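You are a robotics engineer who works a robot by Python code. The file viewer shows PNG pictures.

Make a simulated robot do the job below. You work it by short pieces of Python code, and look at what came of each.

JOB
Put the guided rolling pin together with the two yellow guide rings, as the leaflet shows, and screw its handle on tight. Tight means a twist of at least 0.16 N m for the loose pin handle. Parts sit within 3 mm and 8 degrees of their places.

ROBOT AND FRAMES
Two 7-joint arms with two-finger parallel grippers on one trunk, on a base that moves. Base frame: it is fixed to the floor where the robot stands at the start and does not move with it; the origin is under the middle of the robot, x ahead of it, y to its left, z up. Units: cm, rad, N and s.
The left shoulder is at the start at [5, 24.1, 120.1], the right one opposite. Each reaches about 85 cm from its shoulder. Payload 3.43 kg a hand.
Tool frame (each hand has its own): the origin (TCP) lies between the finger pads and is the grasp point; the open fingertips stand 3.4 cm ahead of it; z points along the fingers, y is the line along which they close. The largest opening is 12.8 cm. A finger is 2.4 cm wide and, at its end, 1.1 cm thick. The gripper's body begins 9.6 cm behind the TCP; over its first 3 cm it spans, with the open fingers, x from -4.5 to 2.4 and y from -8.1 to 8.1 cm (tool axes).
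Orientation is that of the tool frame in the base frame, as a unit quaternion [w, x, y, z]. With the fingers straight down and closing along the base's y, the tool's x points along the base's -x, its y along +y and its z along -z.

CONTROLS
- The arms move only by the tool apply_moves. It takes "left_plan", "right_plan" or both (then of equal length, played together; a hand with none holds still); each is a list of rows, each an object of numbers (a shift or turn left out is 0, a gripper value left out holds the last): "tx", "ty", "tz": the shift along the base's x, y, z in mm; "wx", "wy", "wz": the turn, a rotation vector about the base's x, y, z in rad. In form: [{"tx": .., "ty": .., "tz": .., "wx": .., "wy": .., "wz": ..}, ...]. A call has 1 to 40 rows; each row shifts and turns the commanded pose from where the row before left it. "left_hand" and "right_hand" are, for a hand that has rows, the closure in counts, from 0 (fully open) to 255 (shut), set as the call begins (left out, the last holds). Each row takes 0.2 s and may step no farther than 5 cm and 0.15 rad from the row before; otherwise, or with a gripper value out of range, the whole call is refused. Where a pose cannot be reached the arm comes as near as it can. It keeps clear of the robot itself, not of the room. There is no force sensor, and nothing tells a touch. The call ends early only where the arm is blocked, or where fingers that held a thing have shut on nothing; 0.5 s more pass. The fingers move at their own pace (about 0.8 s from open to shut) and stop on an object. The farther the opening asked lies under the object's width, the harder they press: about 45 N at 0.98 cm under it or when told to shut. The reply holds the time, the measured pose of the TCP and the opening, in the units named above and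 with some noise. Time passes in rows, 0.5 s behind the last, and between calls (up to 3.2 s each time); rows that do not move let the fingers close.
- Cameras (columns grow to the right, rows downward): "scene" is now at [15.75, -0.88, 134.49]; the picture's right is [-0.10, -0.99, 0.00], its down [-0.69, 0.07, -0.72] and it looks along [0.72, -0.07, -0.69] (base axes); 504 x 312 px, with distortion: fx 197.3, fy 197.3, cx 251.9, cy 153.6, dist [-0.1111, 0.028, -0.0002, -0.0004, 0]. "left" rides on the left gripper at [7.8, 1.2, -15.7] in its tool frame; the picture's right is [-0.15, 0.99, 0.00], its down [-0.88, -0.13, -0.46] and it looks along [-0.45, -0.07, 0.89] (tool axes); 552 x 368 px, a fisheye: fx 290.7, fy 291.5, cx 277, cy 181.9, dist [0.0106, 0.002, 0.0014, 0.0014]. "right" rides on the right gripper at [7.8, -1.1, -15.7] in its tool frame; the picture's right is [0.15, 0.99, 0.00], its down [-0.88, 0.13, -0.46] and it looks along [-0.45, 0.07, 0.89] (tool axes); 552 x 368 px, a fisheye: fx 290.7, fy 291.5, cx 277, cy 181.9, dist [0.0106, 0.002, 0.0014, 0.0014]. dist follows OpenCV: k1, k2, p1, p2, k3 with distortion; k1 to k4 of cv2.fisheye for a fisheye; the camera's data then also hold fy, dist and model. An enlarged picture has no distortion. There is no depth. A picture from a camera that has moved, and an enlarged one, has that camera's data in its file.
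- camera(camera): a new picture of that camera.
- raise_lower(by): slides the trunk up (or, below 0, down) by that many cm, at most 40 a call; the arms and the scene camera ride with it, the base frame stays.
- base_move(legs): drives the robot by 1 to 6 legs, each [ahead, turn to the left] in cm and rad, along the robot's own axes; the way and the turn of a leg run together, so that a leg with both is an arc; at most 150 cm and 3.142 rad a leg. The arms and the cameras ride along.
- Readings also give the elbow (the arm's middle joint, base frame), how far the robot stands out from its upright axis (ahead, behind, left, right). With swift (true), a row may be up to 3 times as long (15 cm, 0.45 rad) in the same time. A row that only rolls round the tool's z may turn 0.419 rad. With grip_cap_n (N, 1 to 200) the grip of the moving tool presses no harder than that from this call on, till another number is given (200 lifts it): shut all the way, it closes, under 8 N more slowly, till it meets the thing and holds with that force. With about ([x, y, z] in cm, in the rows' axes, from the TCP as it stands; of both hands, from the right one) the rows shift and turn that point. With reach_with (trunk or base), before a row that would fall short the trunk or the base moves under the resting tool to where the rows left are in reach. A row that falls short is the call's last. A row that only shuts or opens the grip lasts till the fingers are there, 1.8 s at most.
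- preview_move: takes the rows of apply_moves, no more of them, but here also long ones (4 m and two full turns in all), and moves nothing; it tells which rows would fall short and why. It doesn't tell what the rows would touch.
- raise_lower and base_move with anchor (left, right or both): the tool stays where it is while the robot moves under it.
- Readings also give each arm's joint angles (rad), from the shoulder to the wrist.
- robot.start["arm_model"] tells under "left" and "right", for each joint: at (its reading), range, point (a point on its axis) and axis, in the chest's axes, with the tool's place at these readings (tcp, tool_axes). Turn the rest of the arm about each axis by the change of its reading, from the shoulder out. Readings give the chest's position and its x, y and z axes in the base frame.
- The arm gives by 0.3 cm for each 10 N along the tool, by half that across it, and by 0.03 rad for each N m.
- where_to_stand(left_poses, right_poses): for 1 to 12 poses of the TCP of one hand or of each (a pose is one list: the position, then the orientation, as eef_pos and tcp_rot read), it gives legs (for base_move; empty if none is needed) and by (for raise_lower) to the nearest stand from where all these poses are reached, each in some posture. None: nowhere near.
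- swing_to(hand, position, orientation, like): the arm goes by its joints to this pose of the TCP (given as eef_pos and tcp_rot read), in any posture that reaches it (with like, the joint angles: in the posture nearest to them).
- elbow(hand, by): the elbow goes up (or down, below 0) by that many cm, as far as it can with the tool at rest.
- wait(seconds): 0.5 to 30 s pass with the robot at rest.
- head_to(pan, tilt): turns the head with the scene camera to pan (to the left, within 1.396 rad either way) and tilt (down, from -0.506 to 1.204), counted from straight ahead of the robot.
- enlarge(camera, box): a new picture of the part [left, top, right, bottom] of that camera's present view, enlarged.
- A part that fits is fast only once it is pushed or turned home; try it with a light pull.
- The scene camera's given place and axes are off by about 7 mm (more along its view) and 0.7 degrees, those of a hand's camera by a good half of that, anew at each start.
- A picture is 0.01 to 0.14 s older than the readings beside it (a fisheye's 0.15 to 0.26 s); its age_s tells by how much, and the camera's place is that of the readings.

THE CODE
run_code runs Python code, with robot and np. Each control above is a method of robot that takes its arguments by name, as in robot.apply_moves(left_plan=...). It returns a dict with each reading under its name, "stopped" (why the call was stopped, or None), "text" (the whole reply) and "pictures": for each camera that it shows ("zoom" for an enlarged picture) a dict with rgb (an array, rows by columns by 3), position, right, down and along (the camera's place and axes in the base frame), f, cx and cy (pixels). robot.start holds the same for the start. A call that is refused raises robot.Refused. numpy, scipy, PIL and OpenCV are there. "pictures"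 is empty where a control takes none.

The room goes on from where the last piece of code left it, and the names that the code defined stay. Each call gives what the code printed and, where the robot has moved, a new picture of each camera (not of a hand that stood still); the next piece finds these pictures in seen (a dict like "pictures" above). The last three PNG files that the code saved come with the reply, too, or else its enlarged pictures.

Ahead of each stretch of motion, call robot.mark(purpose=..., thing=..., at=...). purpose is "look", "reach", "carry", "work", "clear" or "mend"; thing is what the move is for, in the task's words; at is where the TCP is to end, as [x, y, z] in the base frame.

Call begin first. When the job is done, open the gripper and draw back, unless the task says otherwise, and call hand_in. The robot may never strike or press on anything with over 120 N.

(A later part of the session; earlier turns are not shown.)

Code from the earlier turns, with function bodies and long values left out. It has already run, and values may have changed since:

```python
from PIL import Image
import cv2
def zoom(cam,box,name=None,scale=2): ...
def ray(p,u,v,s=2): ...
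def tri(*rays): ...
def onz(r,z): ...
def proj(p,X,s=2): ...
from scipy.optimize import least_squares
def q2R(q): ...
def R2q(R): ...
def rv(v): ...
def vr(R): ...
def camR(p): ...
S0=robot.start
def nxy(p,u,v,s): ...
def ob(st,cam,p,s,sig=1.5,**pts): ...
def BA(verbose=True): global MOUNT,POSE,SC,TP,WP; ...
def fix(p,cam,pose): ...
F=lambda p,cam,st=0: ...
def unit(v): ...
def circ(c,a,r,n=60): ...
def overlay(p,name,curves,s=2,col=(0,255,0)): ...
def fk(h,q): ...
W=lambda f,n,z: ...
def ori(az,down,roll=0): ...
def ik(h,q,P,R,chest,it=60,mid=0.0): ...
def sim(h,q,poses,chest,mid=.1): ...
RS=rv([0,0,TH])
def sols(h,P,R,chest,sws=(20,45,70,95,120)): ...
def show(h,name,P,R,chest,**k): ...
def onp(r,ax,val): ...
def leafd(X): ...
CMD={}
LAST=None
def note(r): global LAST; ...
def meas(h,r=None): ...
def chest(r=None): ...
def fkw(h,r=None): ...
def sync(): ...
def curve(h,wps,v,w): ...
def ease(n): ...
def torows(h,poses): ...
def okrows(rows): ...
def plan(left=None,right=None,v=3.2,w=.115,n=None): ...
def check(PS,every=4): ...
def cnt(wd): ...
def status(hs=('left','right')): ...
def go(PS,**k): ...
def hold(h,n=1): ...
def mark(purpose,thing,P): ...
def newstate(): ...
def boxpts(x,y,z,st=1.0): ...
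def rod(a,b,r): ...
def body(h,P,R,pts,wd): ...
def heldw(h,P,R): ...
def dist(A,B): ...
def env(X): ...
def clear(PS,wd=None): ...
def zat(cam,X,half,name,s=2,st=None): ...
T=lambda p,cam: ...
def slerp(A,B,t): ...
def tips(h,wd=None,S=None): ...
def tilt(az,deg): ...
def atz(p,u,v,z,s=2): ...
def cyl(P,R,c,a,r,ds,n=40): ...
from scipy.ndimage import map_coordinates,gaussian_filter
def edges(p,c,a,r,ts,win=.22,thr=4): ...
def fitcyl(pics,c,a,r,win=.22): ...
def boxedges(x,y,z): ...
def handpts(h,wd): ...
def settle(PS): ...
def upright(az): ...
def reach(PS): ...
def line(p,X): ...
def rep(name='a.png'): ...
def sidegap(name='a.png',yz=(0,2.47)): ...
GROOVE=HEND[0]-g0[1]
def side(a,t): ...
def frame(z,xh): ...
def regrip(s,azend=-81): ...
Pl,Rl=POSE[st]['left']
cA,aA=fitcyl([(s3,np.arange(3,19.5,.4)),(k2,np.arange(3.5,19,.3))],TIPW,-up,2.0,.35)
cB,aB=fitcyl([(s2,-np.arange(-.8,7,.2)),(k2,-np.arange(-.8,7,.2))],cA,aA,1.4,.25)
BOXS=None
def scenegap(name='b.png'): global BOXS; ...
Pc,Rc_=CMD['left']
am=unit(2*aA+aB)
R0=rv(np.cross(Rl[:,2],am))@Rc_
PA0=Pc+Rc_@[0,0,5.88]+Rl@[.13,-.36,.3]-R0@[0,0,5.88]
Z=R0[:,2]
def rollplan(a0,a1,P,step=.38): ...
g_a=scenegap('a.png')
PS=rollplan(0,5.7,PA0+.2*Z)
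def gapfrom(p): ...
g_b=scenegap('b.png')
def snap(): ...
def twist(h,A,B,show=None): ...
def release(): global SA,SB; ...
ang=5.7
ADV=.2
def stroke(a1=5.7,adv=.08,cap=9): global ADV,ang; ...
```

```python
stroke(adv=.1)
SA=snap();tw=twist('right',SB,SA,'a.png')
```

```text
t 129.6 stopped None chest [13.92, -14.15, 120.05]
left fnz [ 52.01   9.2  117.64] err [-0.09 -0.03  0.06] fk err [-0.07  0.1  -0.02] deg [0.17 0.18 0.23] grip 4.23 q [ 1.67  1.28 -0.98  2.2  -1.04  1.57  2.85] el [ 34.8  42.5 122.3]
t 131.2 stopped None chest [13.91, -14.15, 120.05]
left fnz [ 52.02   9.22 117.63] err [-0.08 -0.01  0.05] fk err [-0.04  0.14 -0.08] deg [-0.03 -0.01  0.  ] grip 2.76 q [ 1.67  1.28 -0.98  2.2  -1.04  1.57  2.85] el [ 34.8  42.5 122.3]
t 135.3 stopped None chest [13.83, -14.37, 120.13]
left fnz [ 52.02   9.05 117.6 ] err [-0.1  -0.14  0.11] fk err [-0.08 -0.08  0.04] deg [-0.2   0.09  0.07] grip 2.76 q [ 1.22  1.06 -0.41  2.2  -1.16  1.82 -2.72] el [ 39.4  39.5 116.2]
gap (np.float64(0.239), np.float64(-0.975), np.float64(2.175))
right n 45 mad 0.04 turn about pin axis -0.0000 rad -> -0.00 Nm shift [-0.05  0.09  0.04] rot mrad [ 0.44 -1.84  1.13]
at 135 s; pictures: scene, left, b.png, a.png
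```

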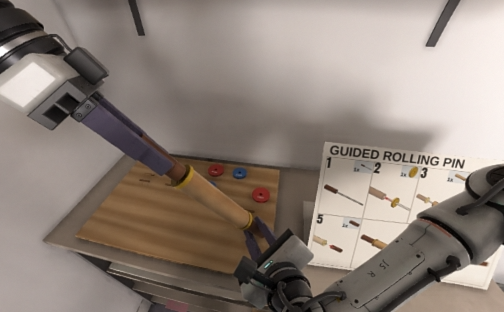

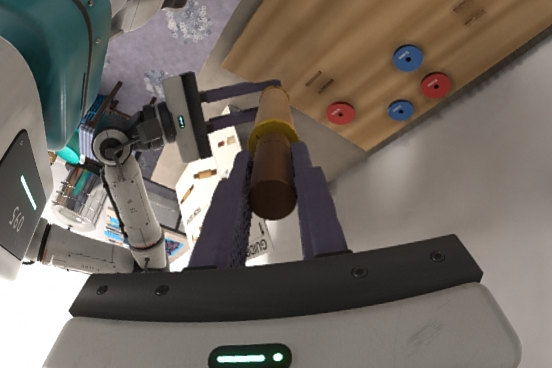

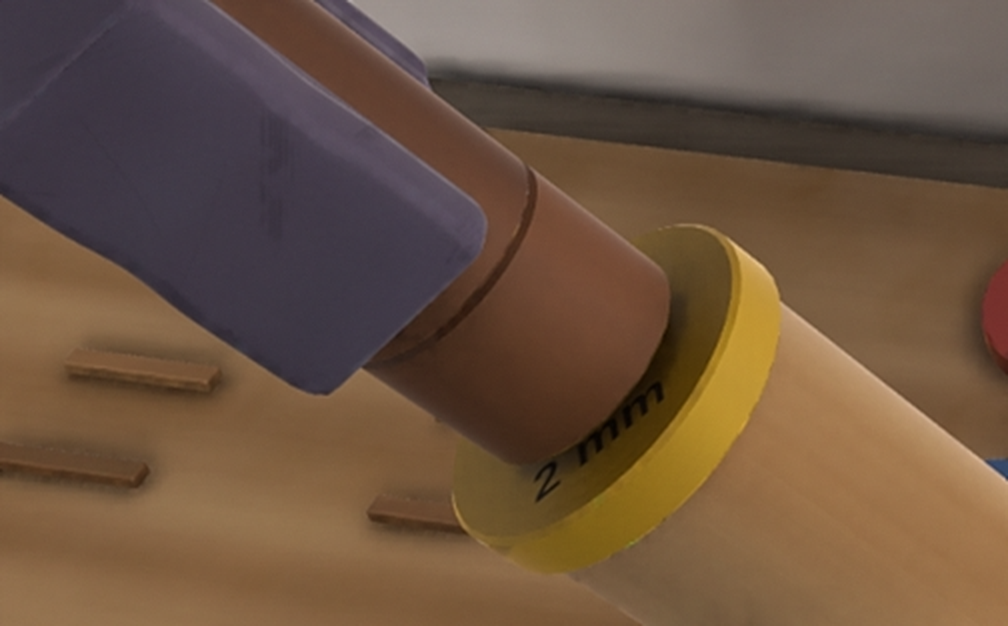

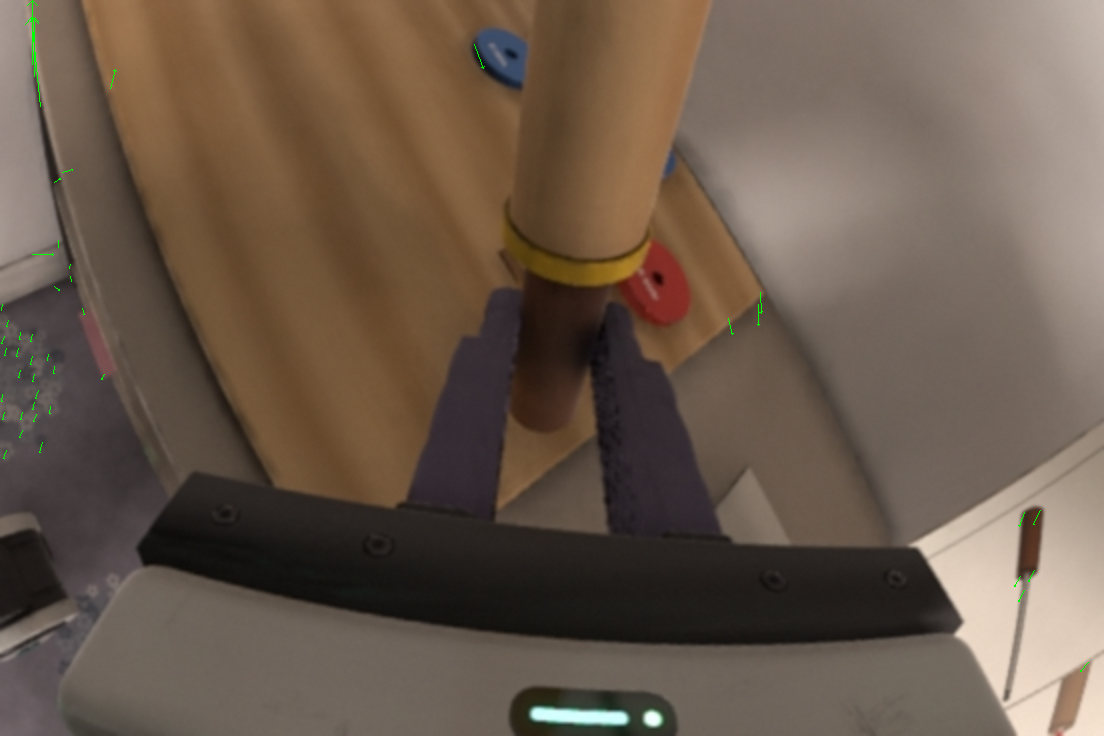

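```python
release()
stroke(a1=1.9,adv=.08)
SA=snap();tw=twist('right',SB,SA,'a.png')
while tw<.002 and ang<5.6:
    r=go(settle(settle(rollplan(ang,ang+1.9,PA0+ADV*Z))));ang+=1.9
    print('gap',gapfrom(scenegap('b.png')));SA=snap();tw=twist('right',SB,SA,'a.png')
print(ang)
```

```text
t 136.1 stopped None chest [13.83, -14.37, 120.13]
left fnz [ 52.04   9.06 117.58] err [-0.08 -0.12  0.09] fk err [-0.06 -0.12  0.07] deg [-0.2   0.09  0.07] grip 4.24 q [ 1.22  1.06 -0.41  2.2  -1.16  1.82 -2.72] el [ 39.4  39.5 116.2]
right n 46 mad 0.04 turn about pin axis -0.0002 rad -> -0.01 Nm shift [ 0.01 -0.    0.01] rot mrad [ 0.36 -3.09  1.95]
left n 18 mad 0.04 turn about pin axis -0.0003 rad -> -0.01 Nm shift [-0.02  0.03 -0.07] rot mrad [-1.57 -0.87  0.45]
gap (np.float64(0.139), np.float64(-0.885), np.float64(2.165))
t 140.0 stopped None chest [13.76, -14.25, 120.06]
left fnz [ 52.07   9.02 117.59] err [-0.05 -0.16  0.1 ] fk err [-0.14 -0.03  0.09] deg [0.23 0.34 0.45] grip 4.24 q [ 1.7   1.28 -1.01  2.19 -1.03  1.56  2.85] el [ 34.9  42.2 122.4]
t 141.5 stopped None chest [13.75, -14.24, 120.06]
left fnz [ 52.06   9.04 117.58] err [-0.05 -0.15  0.09] fk err [-0.11  0.    0.07] deg [-0.04  0.31  0.26] grip 2.74 q [ 1.7   1.28 -1.01  2.19 -1.03  1.56  2.85] el [ 34.9  42.3 122.3]
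t 143.8 stopped None chest [13.84, -14.25, 120.07]
left fnz [ 52.07   9.04 117.56] err [-0.06 -0.11  0.14] fk err [-0.09  0.01  0.08] deg [-0.33  0.13  0.02] grip 2.74 q [ 1.55  1.25 -0.84  2.2  -1.06  1.6   0.97] el [ 35.6  42.1 121. ]
gap (np.float64(0.204), np.float64(-0.97), np.float64(2.145))
right n 46 mad 0.03 turn about pin axis -0.0004 rad -> -0.01 Nm shift [-0.01  0.02  0.01] rot mrad [-0.74 -2.46  1.64]
t 146.0 stopped None chest [13.84, -14.24, 120.06]
left fnz [ 52.09   9.25 117.49] err [-0.04  0.11  0.07] fk err [-0.13  0.05 -0.02] deg [-0.12 -0.08  0.02] grip 2.74 q [ 1.38  1.19 -0.64  2.2  -1.1   1.68 -0.89] el [ 36.8  41.3 119.4]
gap (np.float64(0.189), np.float64(-0.97), np.float64(2.13))
right n 46 mad 0.04 turn about pin axis -0.0009 rad -> -0.03 Nm shift [ 0.01 -0.    0.01] rot mrad [-0.61 -2.46  2.21]
t 148.3 stopped None chest [13.84, -14.26, 120.02]
left fnz [ 52.11   9.02 117.48] err [-0.02 -0.13  0.06] fk err [-0.12 -0.06 -0.01] deg [-0.23  0.15  0.32] grip 2.74 q [ 1.22  1.07 -0.42  2.2  -1.16  1.81 -2.72] el [ 39.5  39.6 116.6]
gap (np.float64(0.144), np.float64(-0.925), np.float64(2.13))
right n 46 mad 0.04 turn about pin axis -0.0000 rad -> -0.00 Nm shift [0.   0.02 0.04] rot mrad [ 0.37 -3.92  2.27]
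5.699999999999999
at 148 s; pictures: scene, c.png, b.png, a.png
```

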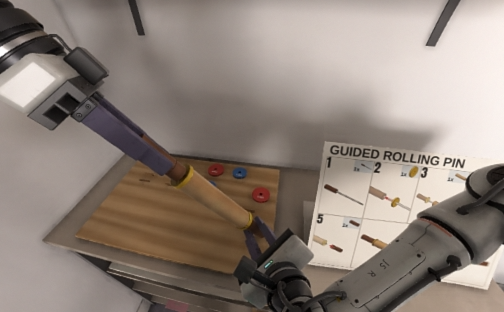

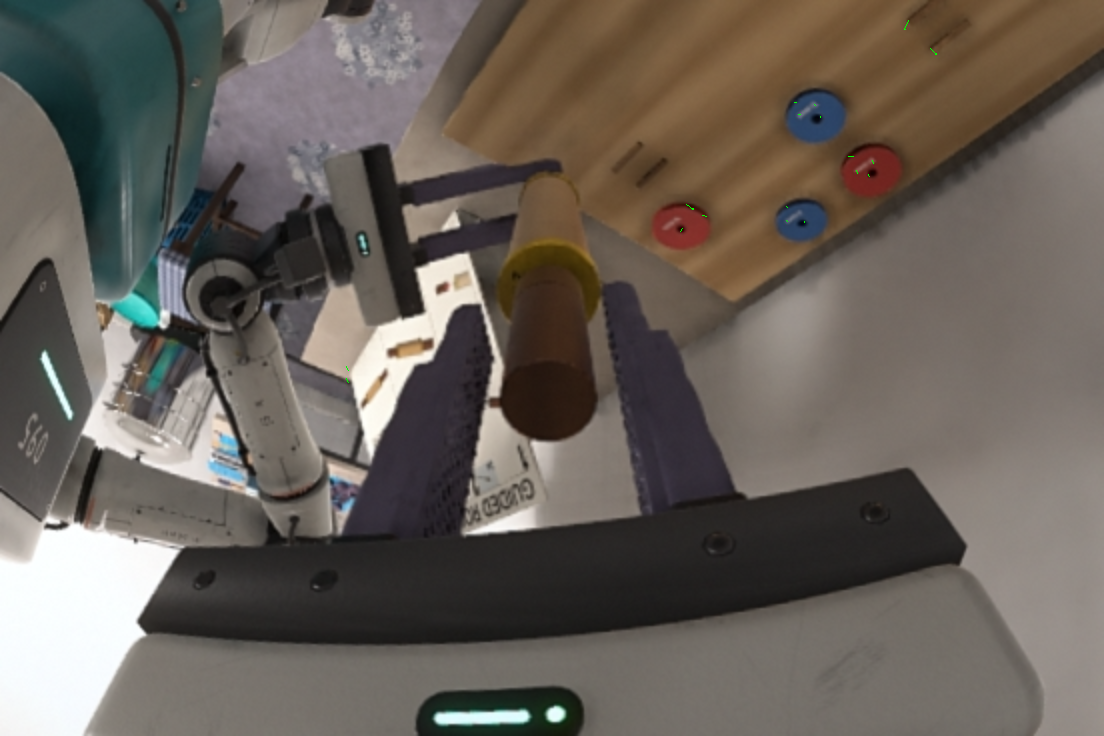

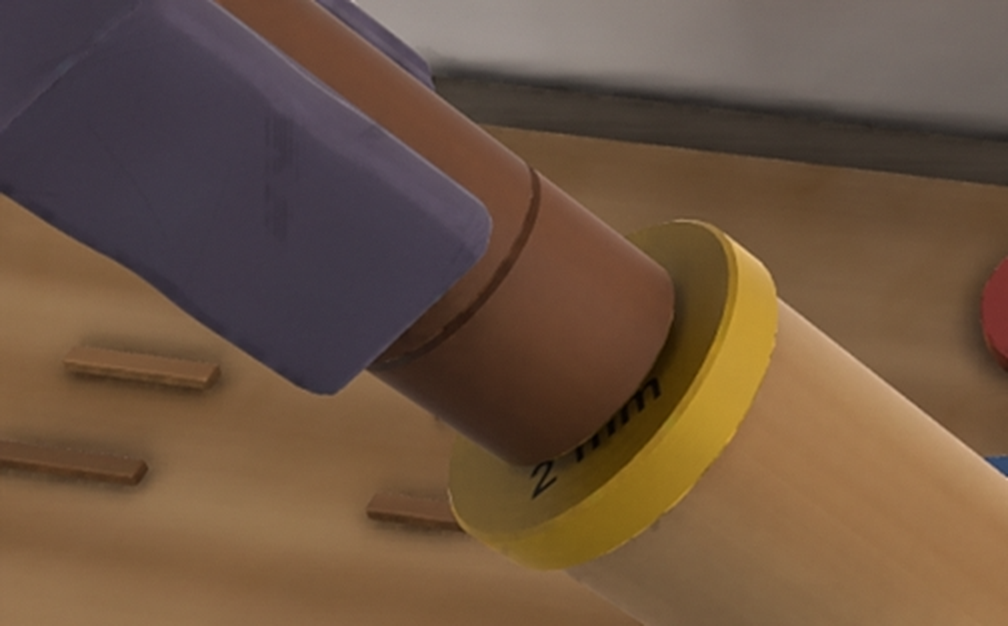

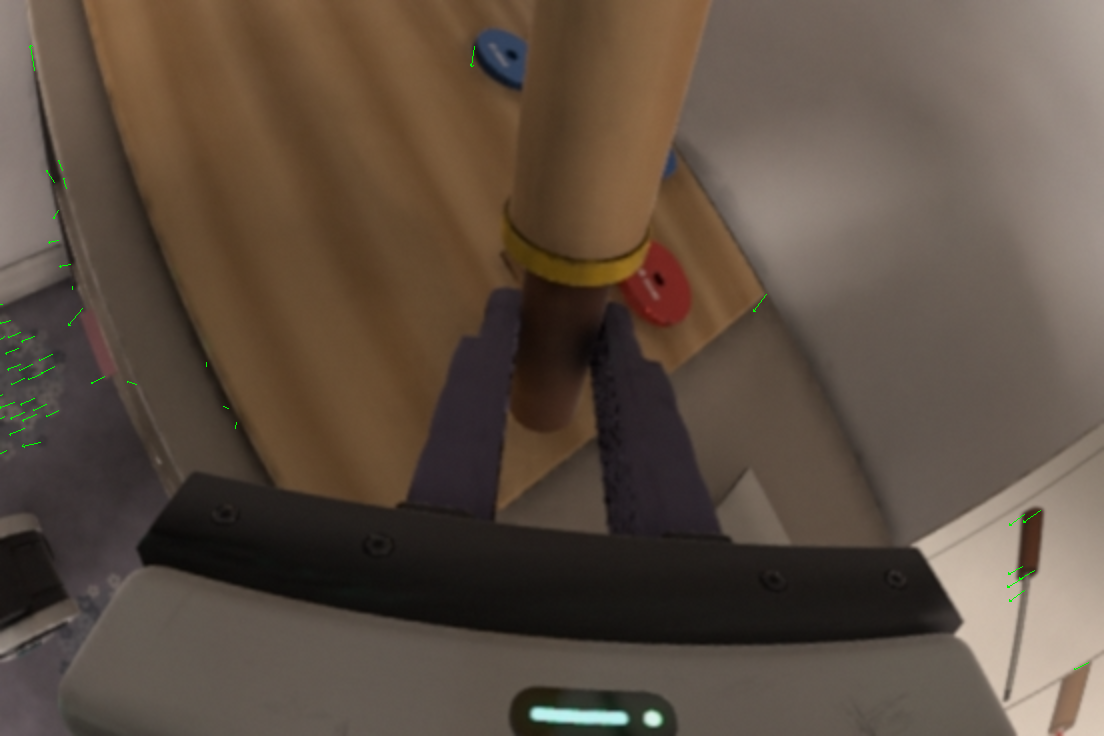

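```python
import inspect
print(ang, ADV, PA0, Z)
status()
```

```text
5.699999999999999 0.46 [ 52.72  -4.19 117.82] [ 0.05 -0.5  -0.86]
t 148.3 stopped None chest [13.84, -14.26, 120.02]
left fnz [ 52.11   9.02 117.48] err [-0.02 -0.13  0.06] fk err [-0.12 -0.06 -0.01] deg [-0.23  0.15  0.32] grip 2.74 q [ 1.22  1.07 -0.42  2.2  -1.16  1.81 -2.72] el [ 39.5  39.6 116.6]
right fnz [55.55 -6.5  92.45] err [ 0.04 -0.   -0.18] fk err [-0.04  0.1  -0.14] deg [-0.02 -0.07 -0.04] grip 2.67 q [ 1.47  0.17 -2.13  2.27  0.08 -1.49 -1.77] el [ 51.5 -39.6 115.8]
at 148 s; pictures: none, as the robot has not moved
```

```python
mark('work','loose pin handle (screw it on)',PA0+ADV*Z)
release()
stroke(a1=3.2,adv=.06,cap=9)
SA=snap();twist('right',SB,SA,'a.png')
```

```text
t 149.1 stopped None chest [13.84, -14.26, 120.02]
left fnz [ 52.14   9.03 117.46] err [ 0.01 -0.12  0.04] fk err [-0.07 -0.05  0.01] deg [-0.23  0.15  0.32] grip 4.23 q [ 1.22  1.07 -0.42  2.2  -1.16  1.81 -2.72] el [ 39.5  39.6 116.6]
right n 45 mad 0.04 turn about pin axis 0.0003 rad -> 0.01 Nm shift [-0.01  0.04  0.05] rot mrad [ 0.04 -3.67  1.71]
left n 15 mad 0.06 turn about pin axis 0.0025 rad -> 0.08 Nm shift [ 0.01  0.08 -0.17] rot mrad [-2.36 -3.54 -1.47]
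gap (np.float64(0.089), np.float64(-0.855), np.float64(2.145))
t 153.0 stopped None chest [13.84, -14.25, 120.05]
left fnz [ 52.09   9.15 117.56] err [-0.04  0.    0.14] fk err [-0.04  0.01  0.08] deg [0.17 0.58 0.13] grip 4.23 q [ 1.66  1.27 -0.97  2.19 -1.04  1.58  2.85] el [ 35.2  42.1 122.1]
t 154.7 stopped None chest [13.84, -14.26, 120.05]
left fnz [ 52.06   9.15 117.52] err [-0.08  0.    0.1 ] fk err [-0.06  0.    0.07] deg [-0.04  0.45  0.14] grip 2.73 q [ 1.66  1.27 -0.97  2.19 -1.04  1.57  2.86] el [ 35.   42.2 122.3]
t 158.1 stopped None chest [13.84, -14.25, 120.06]
left fnz [ 52.13   9.19 117.45] err [-0.01  0.07  0.08] fk err [-0.1   0.04  0.04] deg [0.1  0.26 0.1 ] grip 2.7 q [ 1.44  1.21 -0.7   2.2  -1.09  1.66 -0.29] el [ 36.5  41.7 120. ]
gap (np.float64(0.134), np.float64(-0.835), np.float64(2.21))
right n 45 mad 0.03 turn about pin axis -0.0002 rad -> -0.01 Nm shift [0.   0.01 0.01] rot mrad [ 2.17 -1.15  1.33]
at 158 s; pictures: scene, left, c.png, b.png, a.png
```

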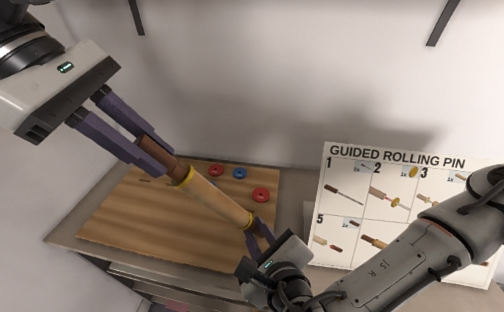

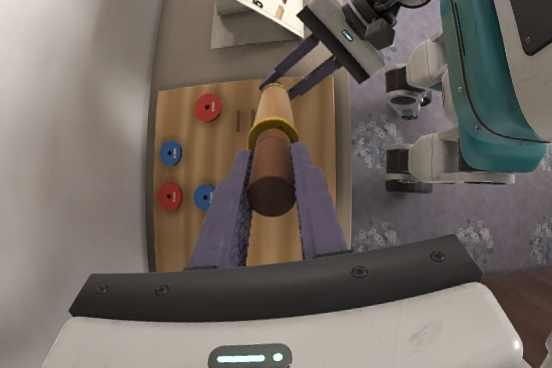

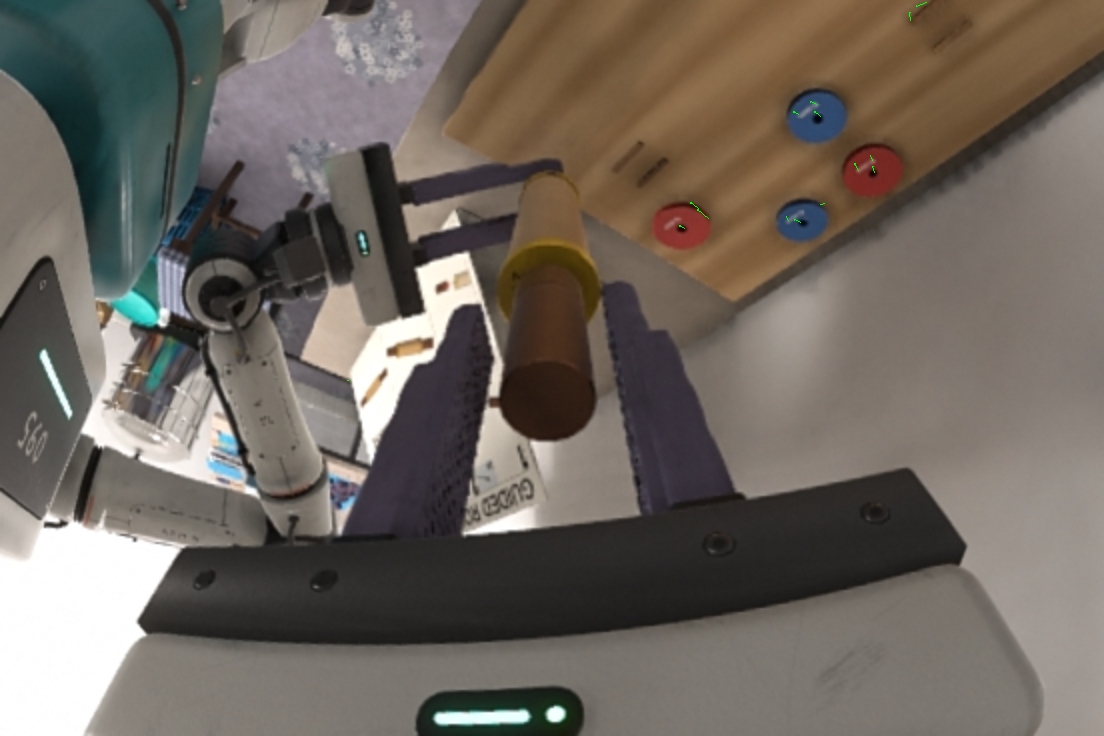

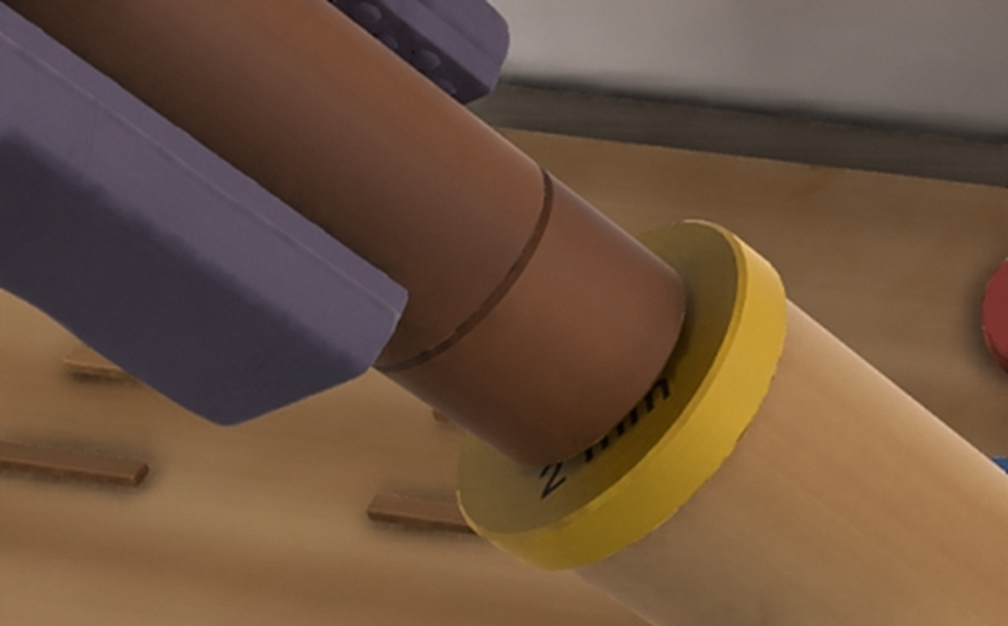

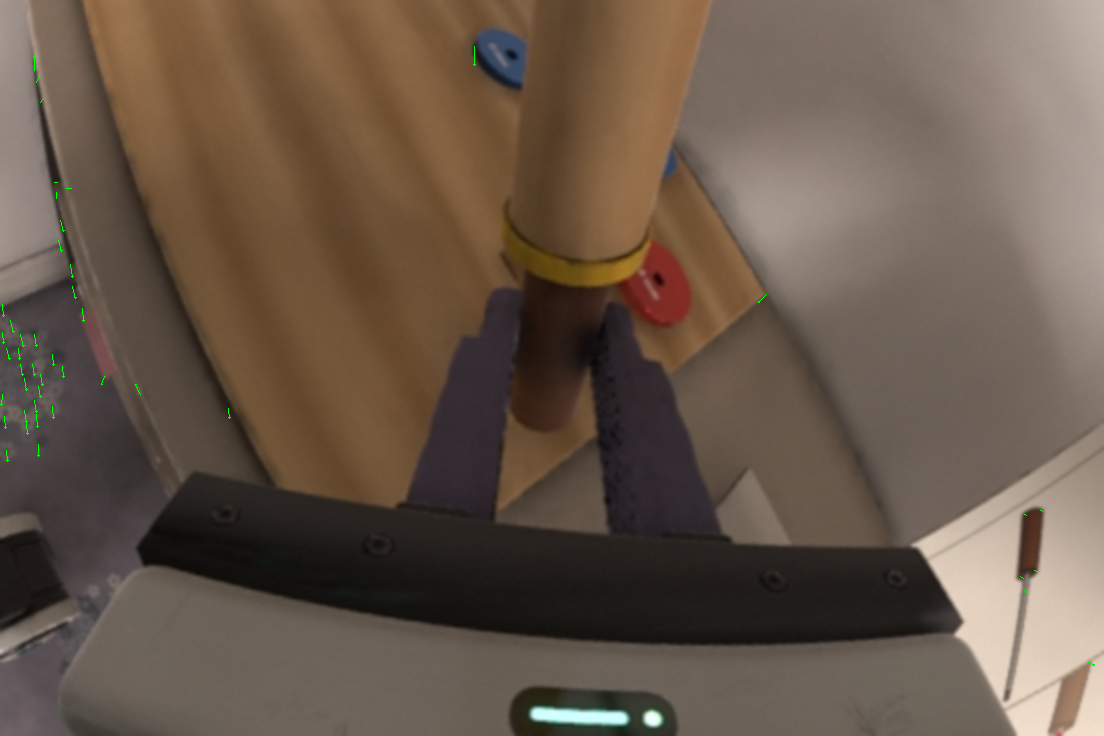

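```python
ZL0=zoom('left',[222,110,322,225],'a.png')
def enh(rgb,name,s1=2,s2=30,k=900):
    g=np.log(rgb.astype(np.float32).sum(2)/3+8);g=cv2.GaussianBlur(g,(0,0),s1)-cv2.GaussianBlur(g,(0,0),s2)
    im=np.clip(128+g*k,0,255).astype(np.uint8)
    if name: Image.fromarray(im).save(name)
    return im
def avgzoom(cam,box,n=6): return np.mean([robot.enlarge(camera=cam,box=box)['pictures']['zoom']['rgb'].astype(np.float32) for i in range(n)],0)
AL0=avgzoom('left',[222,110,322,225]);enh(AL0,'c.png')
AS0=avgzoom('scene',BOXS);enh(AS0,'b.png')
print(AL0.shape,AS0.shape)
```

```text
(552, 552, 3) (313, 504, 3)
at 158 s; pictures: a.png, c.png, b.png
```

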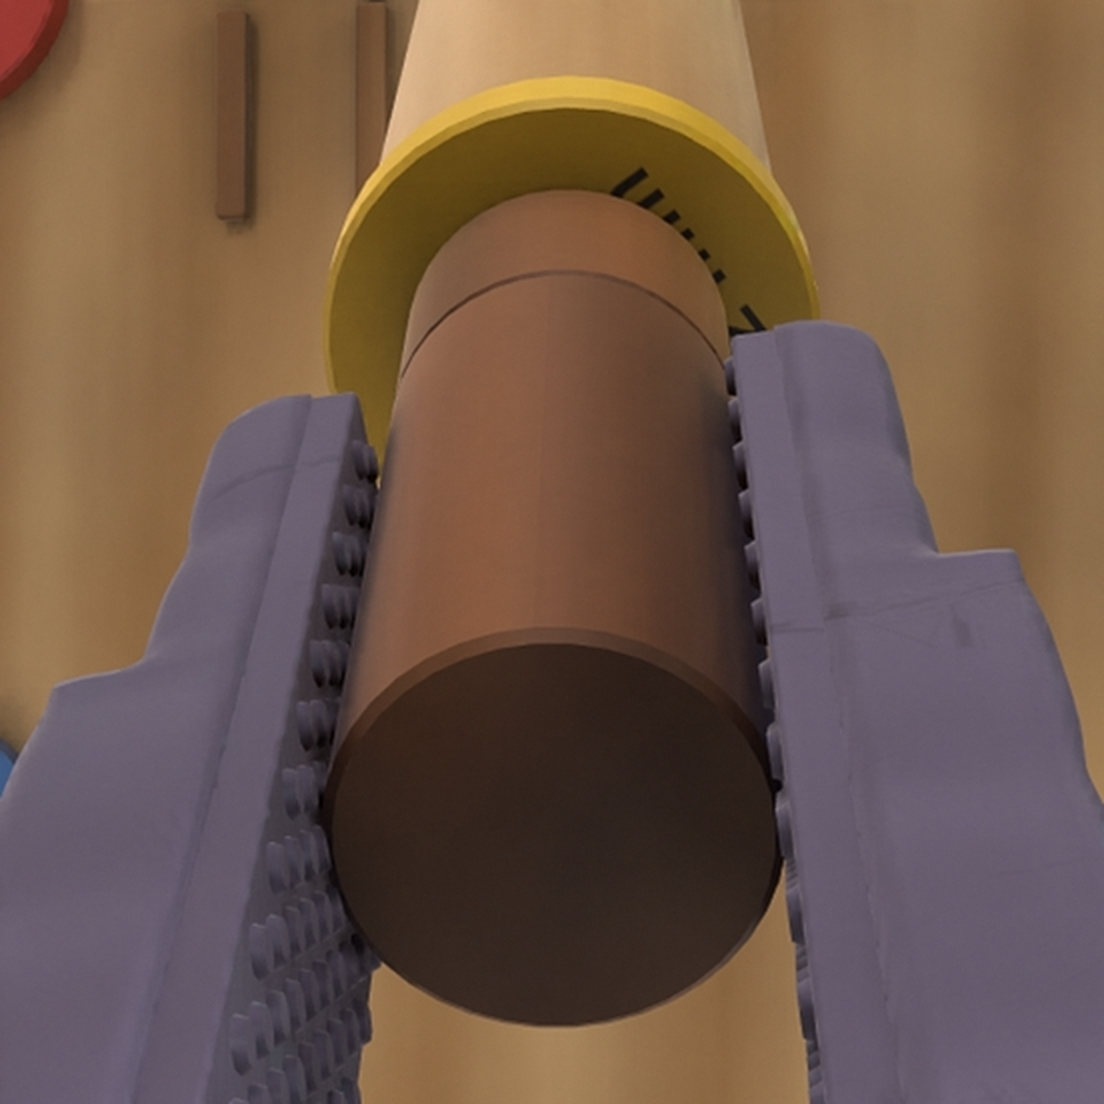

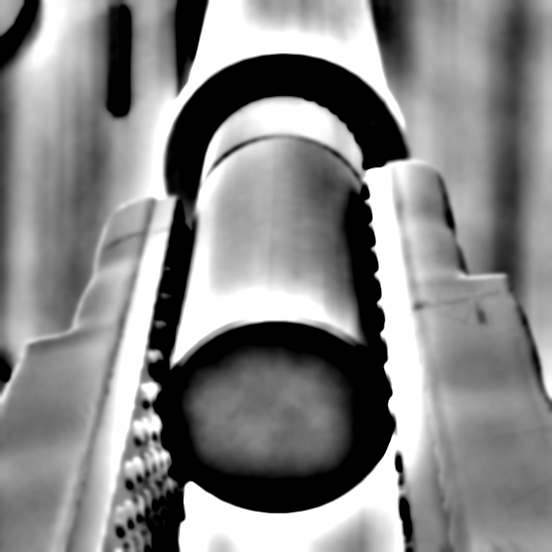

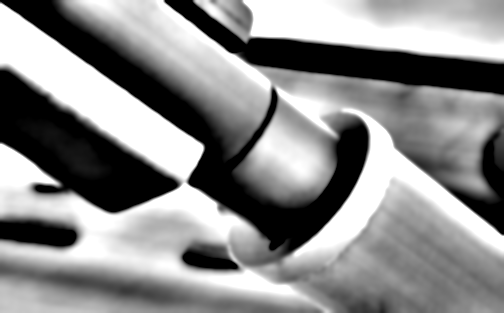

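```python
import matplotlib
BL=[222,110,322,225]
def leftzoom(n=8):
    p=dict(robot.enlarge(camera='left',box=BL)['pictures']['zoom']);p['rgb']=avgzoom('left',BL,n);return fix(p,'left',(np.zeros(3),np.eye(3)))
def projv(p,X):
    q=X-p['position'];z=q@p['along'];return np.stack([p['cx']+p['f']*(q@p['right'])/z,p['cy']+p['f']*(q@p['down'])/z],-1)
def samp(p,X):
    U=projv(p,X);return np.stack([map_coordinates(p['rgb'][...,k].astype(float),[U[...,1],U[...,0]],order=1) for k in range(3)],-1)
pL0=leftzoom()
def fitcirc(p,uv,r,x0):
    def f(x):
        out=[]
        for u,v in uv:
            o,d=ray(p,u,v,2);t=(x[2]-o[2])/d[2];Y=o+t*d;out.append(np.hypot(*(Y[:2]-x[:2]))-r)
        return out
    s=least_squares(f,x0);return s.x,np.round(s.fun,3)
cg,e=fitcirc(pL0,[(403,373),(440,322),(500,282),(563,271),(630,283),(690,324),(722,362)],1.4,[0,0,3]);print(cg,e)
ce,e=fitcirc(pL0,[(552,627),(460,648),(650,650),(552,1026),(327,830),(783,840)],1.4,[0,0,-2]);print(ce,e)
def unwrap(p,c0,c1,r=1.4,ts=np.linspace(.06,.94,150),As=np.linspace(-1.1,1.3,480)):
    a=unit(c1-c0);e1=unit(np.array([1,0,0])-a*a[0]);e2=np.cross(a,e1)
    X=c0+ts[:,None,None]*(c1-c0)+r*(np.cos(As)[None,:,None]*e1+np.sin(As)[None,:,None]*e2)
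    g=np.log(samp(p,X).sum(2)+10);return g-gaussian_filter(g,(0,14))
def showun(us,name):
    rows=[]
    for u in us:
        rows.append(np.clip(128+gaussian_filter(u,(3,1))*7000,0,255));rows.append(np.repeat(np.clip(128+gaussian_filter(u.mean(0),1)*9000,0,255)[None],40,0));rows.append(np.zeros((6,u.shape[1])))
    Image.fromarray(cv2.resize(np.vstack(rows).astype(np.uint8),None,fx=2,fy=1.5)).save(name)
U0=unwrap(pL0,ce,cg);showun([U0],'a.png')
```

```text
[0.14 0.   4.37] [ 0.   -0.01  0.01  0.    0.   -0.01  0.01]
[-0.03 -0.02 -1.67] [ 0.02 -0.01 -0.01  0.01 -0.01 -0.  ]
at 158 s; pictures: a.png
```

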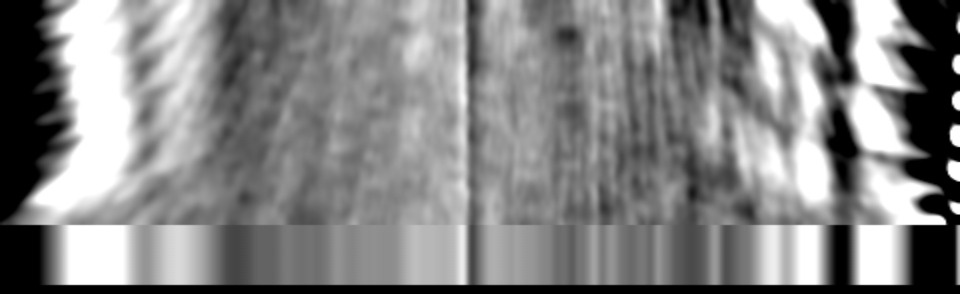

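```python
def turn(d,adv=0,**k):
    global ang,ADV,SA
    ADV+=adv
    r=go(settle(settle(rollplan(ang,ang+d,PA0+ADV*Z))),**k);ang+=d
    SA=snap();twist('right',SB,SA,'c.png');print('gap',gapfrom(scenegap('b.png')))
    return r
turn(.6)
pL1=leftzoom();U1=unwrap(pL1,ce,cg);showun([U0,U1],'a.png')
```

```text
t 159.4 stopped None chest [13.84, -14.26, 120.09]
left fnz [ 52.01   9.   117.45] err [-0.13 -0.11  0.08] fk err [-0.18 -0.06  0.08] deg [-0.17 -0.14  0.41] grip 2.68 q [ 1.4   1.19 -0.66  2.2  -1.1   1.67 -0.88] el [ 37.   41.6 119.4]
right n 45 mad 0.03 turn about pin axis 0.0011 rad -> 0.04 Nm shift [-0.03 -0.    0.01] rot mrad [ 0.42 -4.32  1.12]
gap (np.float64(0.129), np.float64(-0.805), np.float64(2.235))
at 159 s; pictures: scene, left, c.png, b.png, a.png
```

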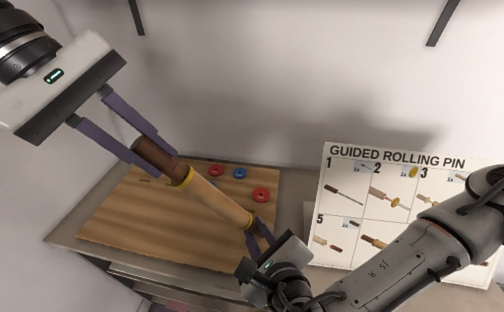

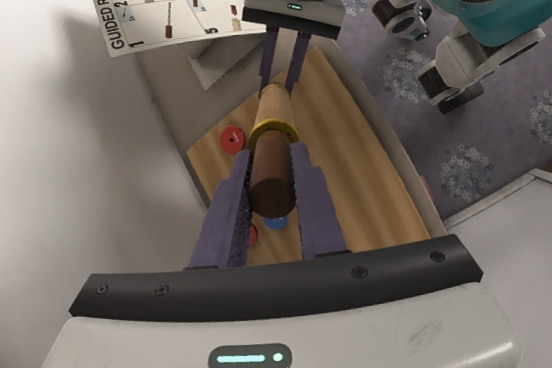

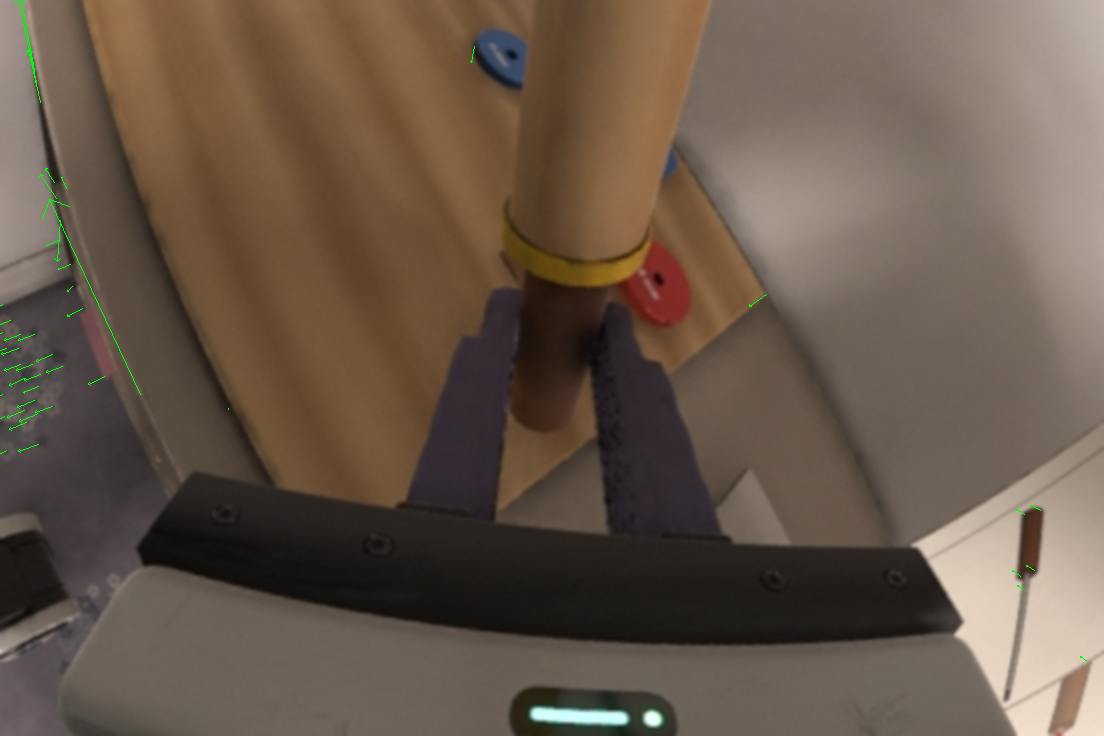

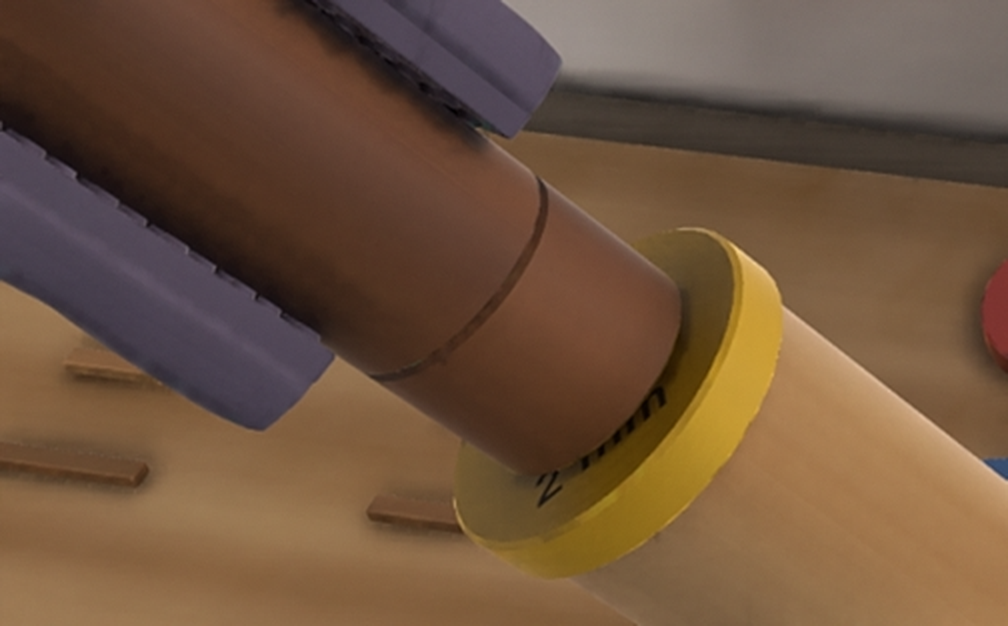

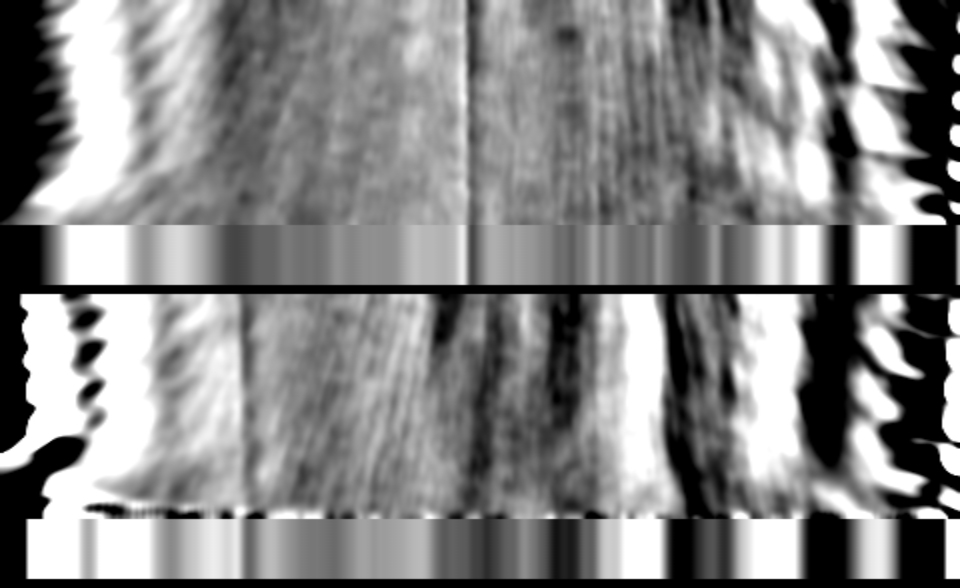

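```python
def rim(p,c,r0=1.33,As=np.linspace(-np.pi,np.pi,720,endpoint=False),dr=.2):
    rs=np.arange(r0-dr,r0+dr,.004)
    X=c+rs[None,:,None]*np.stack([np.cos(As),np.sin(As),0*As],-1)[:,None]
    g=np.log(samp(p,X).sum(2)+10);d=np.gradient(gaussian_filter(g,(0,2)),axis=1)
    i=d[:,4:-4].argmax(1)+4;k=np.arange(len(As));a,b,c_=d[k,i-1],d[k,i],d[k,i+1]
    return As,rs[i]+.004*.5*(a-c_)/(a-2*b+c_-1e-12),g
ims=[]
for p in(pL0,pL1):
    As,rr,g=rim(p,ce+[0,0,-.1],1.35,dr=.25)
    res=rr-gaussian_filter(rr,10,mode='wrap');ok=(np.abs(res)<.006)
    out=[]
    for N in(24,28,32,36,40,48,56,64): z=(res*ok*np.exp(-1j*N*As)).sum()/ok.sum();out.append((N,round(abs(z)*1e4,1),round(-np.angle(z)/N,3)))
    print(ok.sum(),out)
    ims.append(np.clip((g.T-g.min())/(g.max()-g.min())*255,0,255))
Image.fromarray(np.vstack(ims).astype(np.uint8)).resize((1440,750)).save('a.png')
Image.fromarray(np.hstack([enh(p['rgb'],None,1.2,7,3500) for p in(pL0,pL1)])).resize((1656,828)).save('b.png')
AS1=avgzoom('scene',BOXS)
Image.fromarray(np.vstack([enh(p,None,1,6,3500) for p in(AS0,AS1)])).resize((1008,1252)).save('c.png')
```

```text
381 [(24, np.float64(1.7), np.float64(0.005)), (28, np.float64(3.8), np.float64(0.042)), (32, np.float64(2.5), np.float64(0.079)), (36, np.float64(0.9), np.float64(-0.023)), (40, np.float64(4.8), np.float64(0.064)), (48, np.float64(0.8), np.float64(-0.05)), (56, np.float64(0.8), np.float64(-0.038)), (64, np.float64(1.0), np.float64(0.038))]
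385 [(24, np.float64(2.5), np.float64(-0.097)), (28, np.float64(2.5), np.float64(0.005)), (32, np.float64(0.1), np.float64(-0.016)), (36, np.float64(4.6), np.float64(-0.051)), (40, np.float64(2.5), np.float64(-0.054)), (48, np.float64(0.8), np.float64(-0.039)), (56, np.float64(1.1), np.float64(-0.018)), (64, np.float64(1.3), np.float64(-0.016))]
at 159 s; pictures: a.png, b.png, c.png
```

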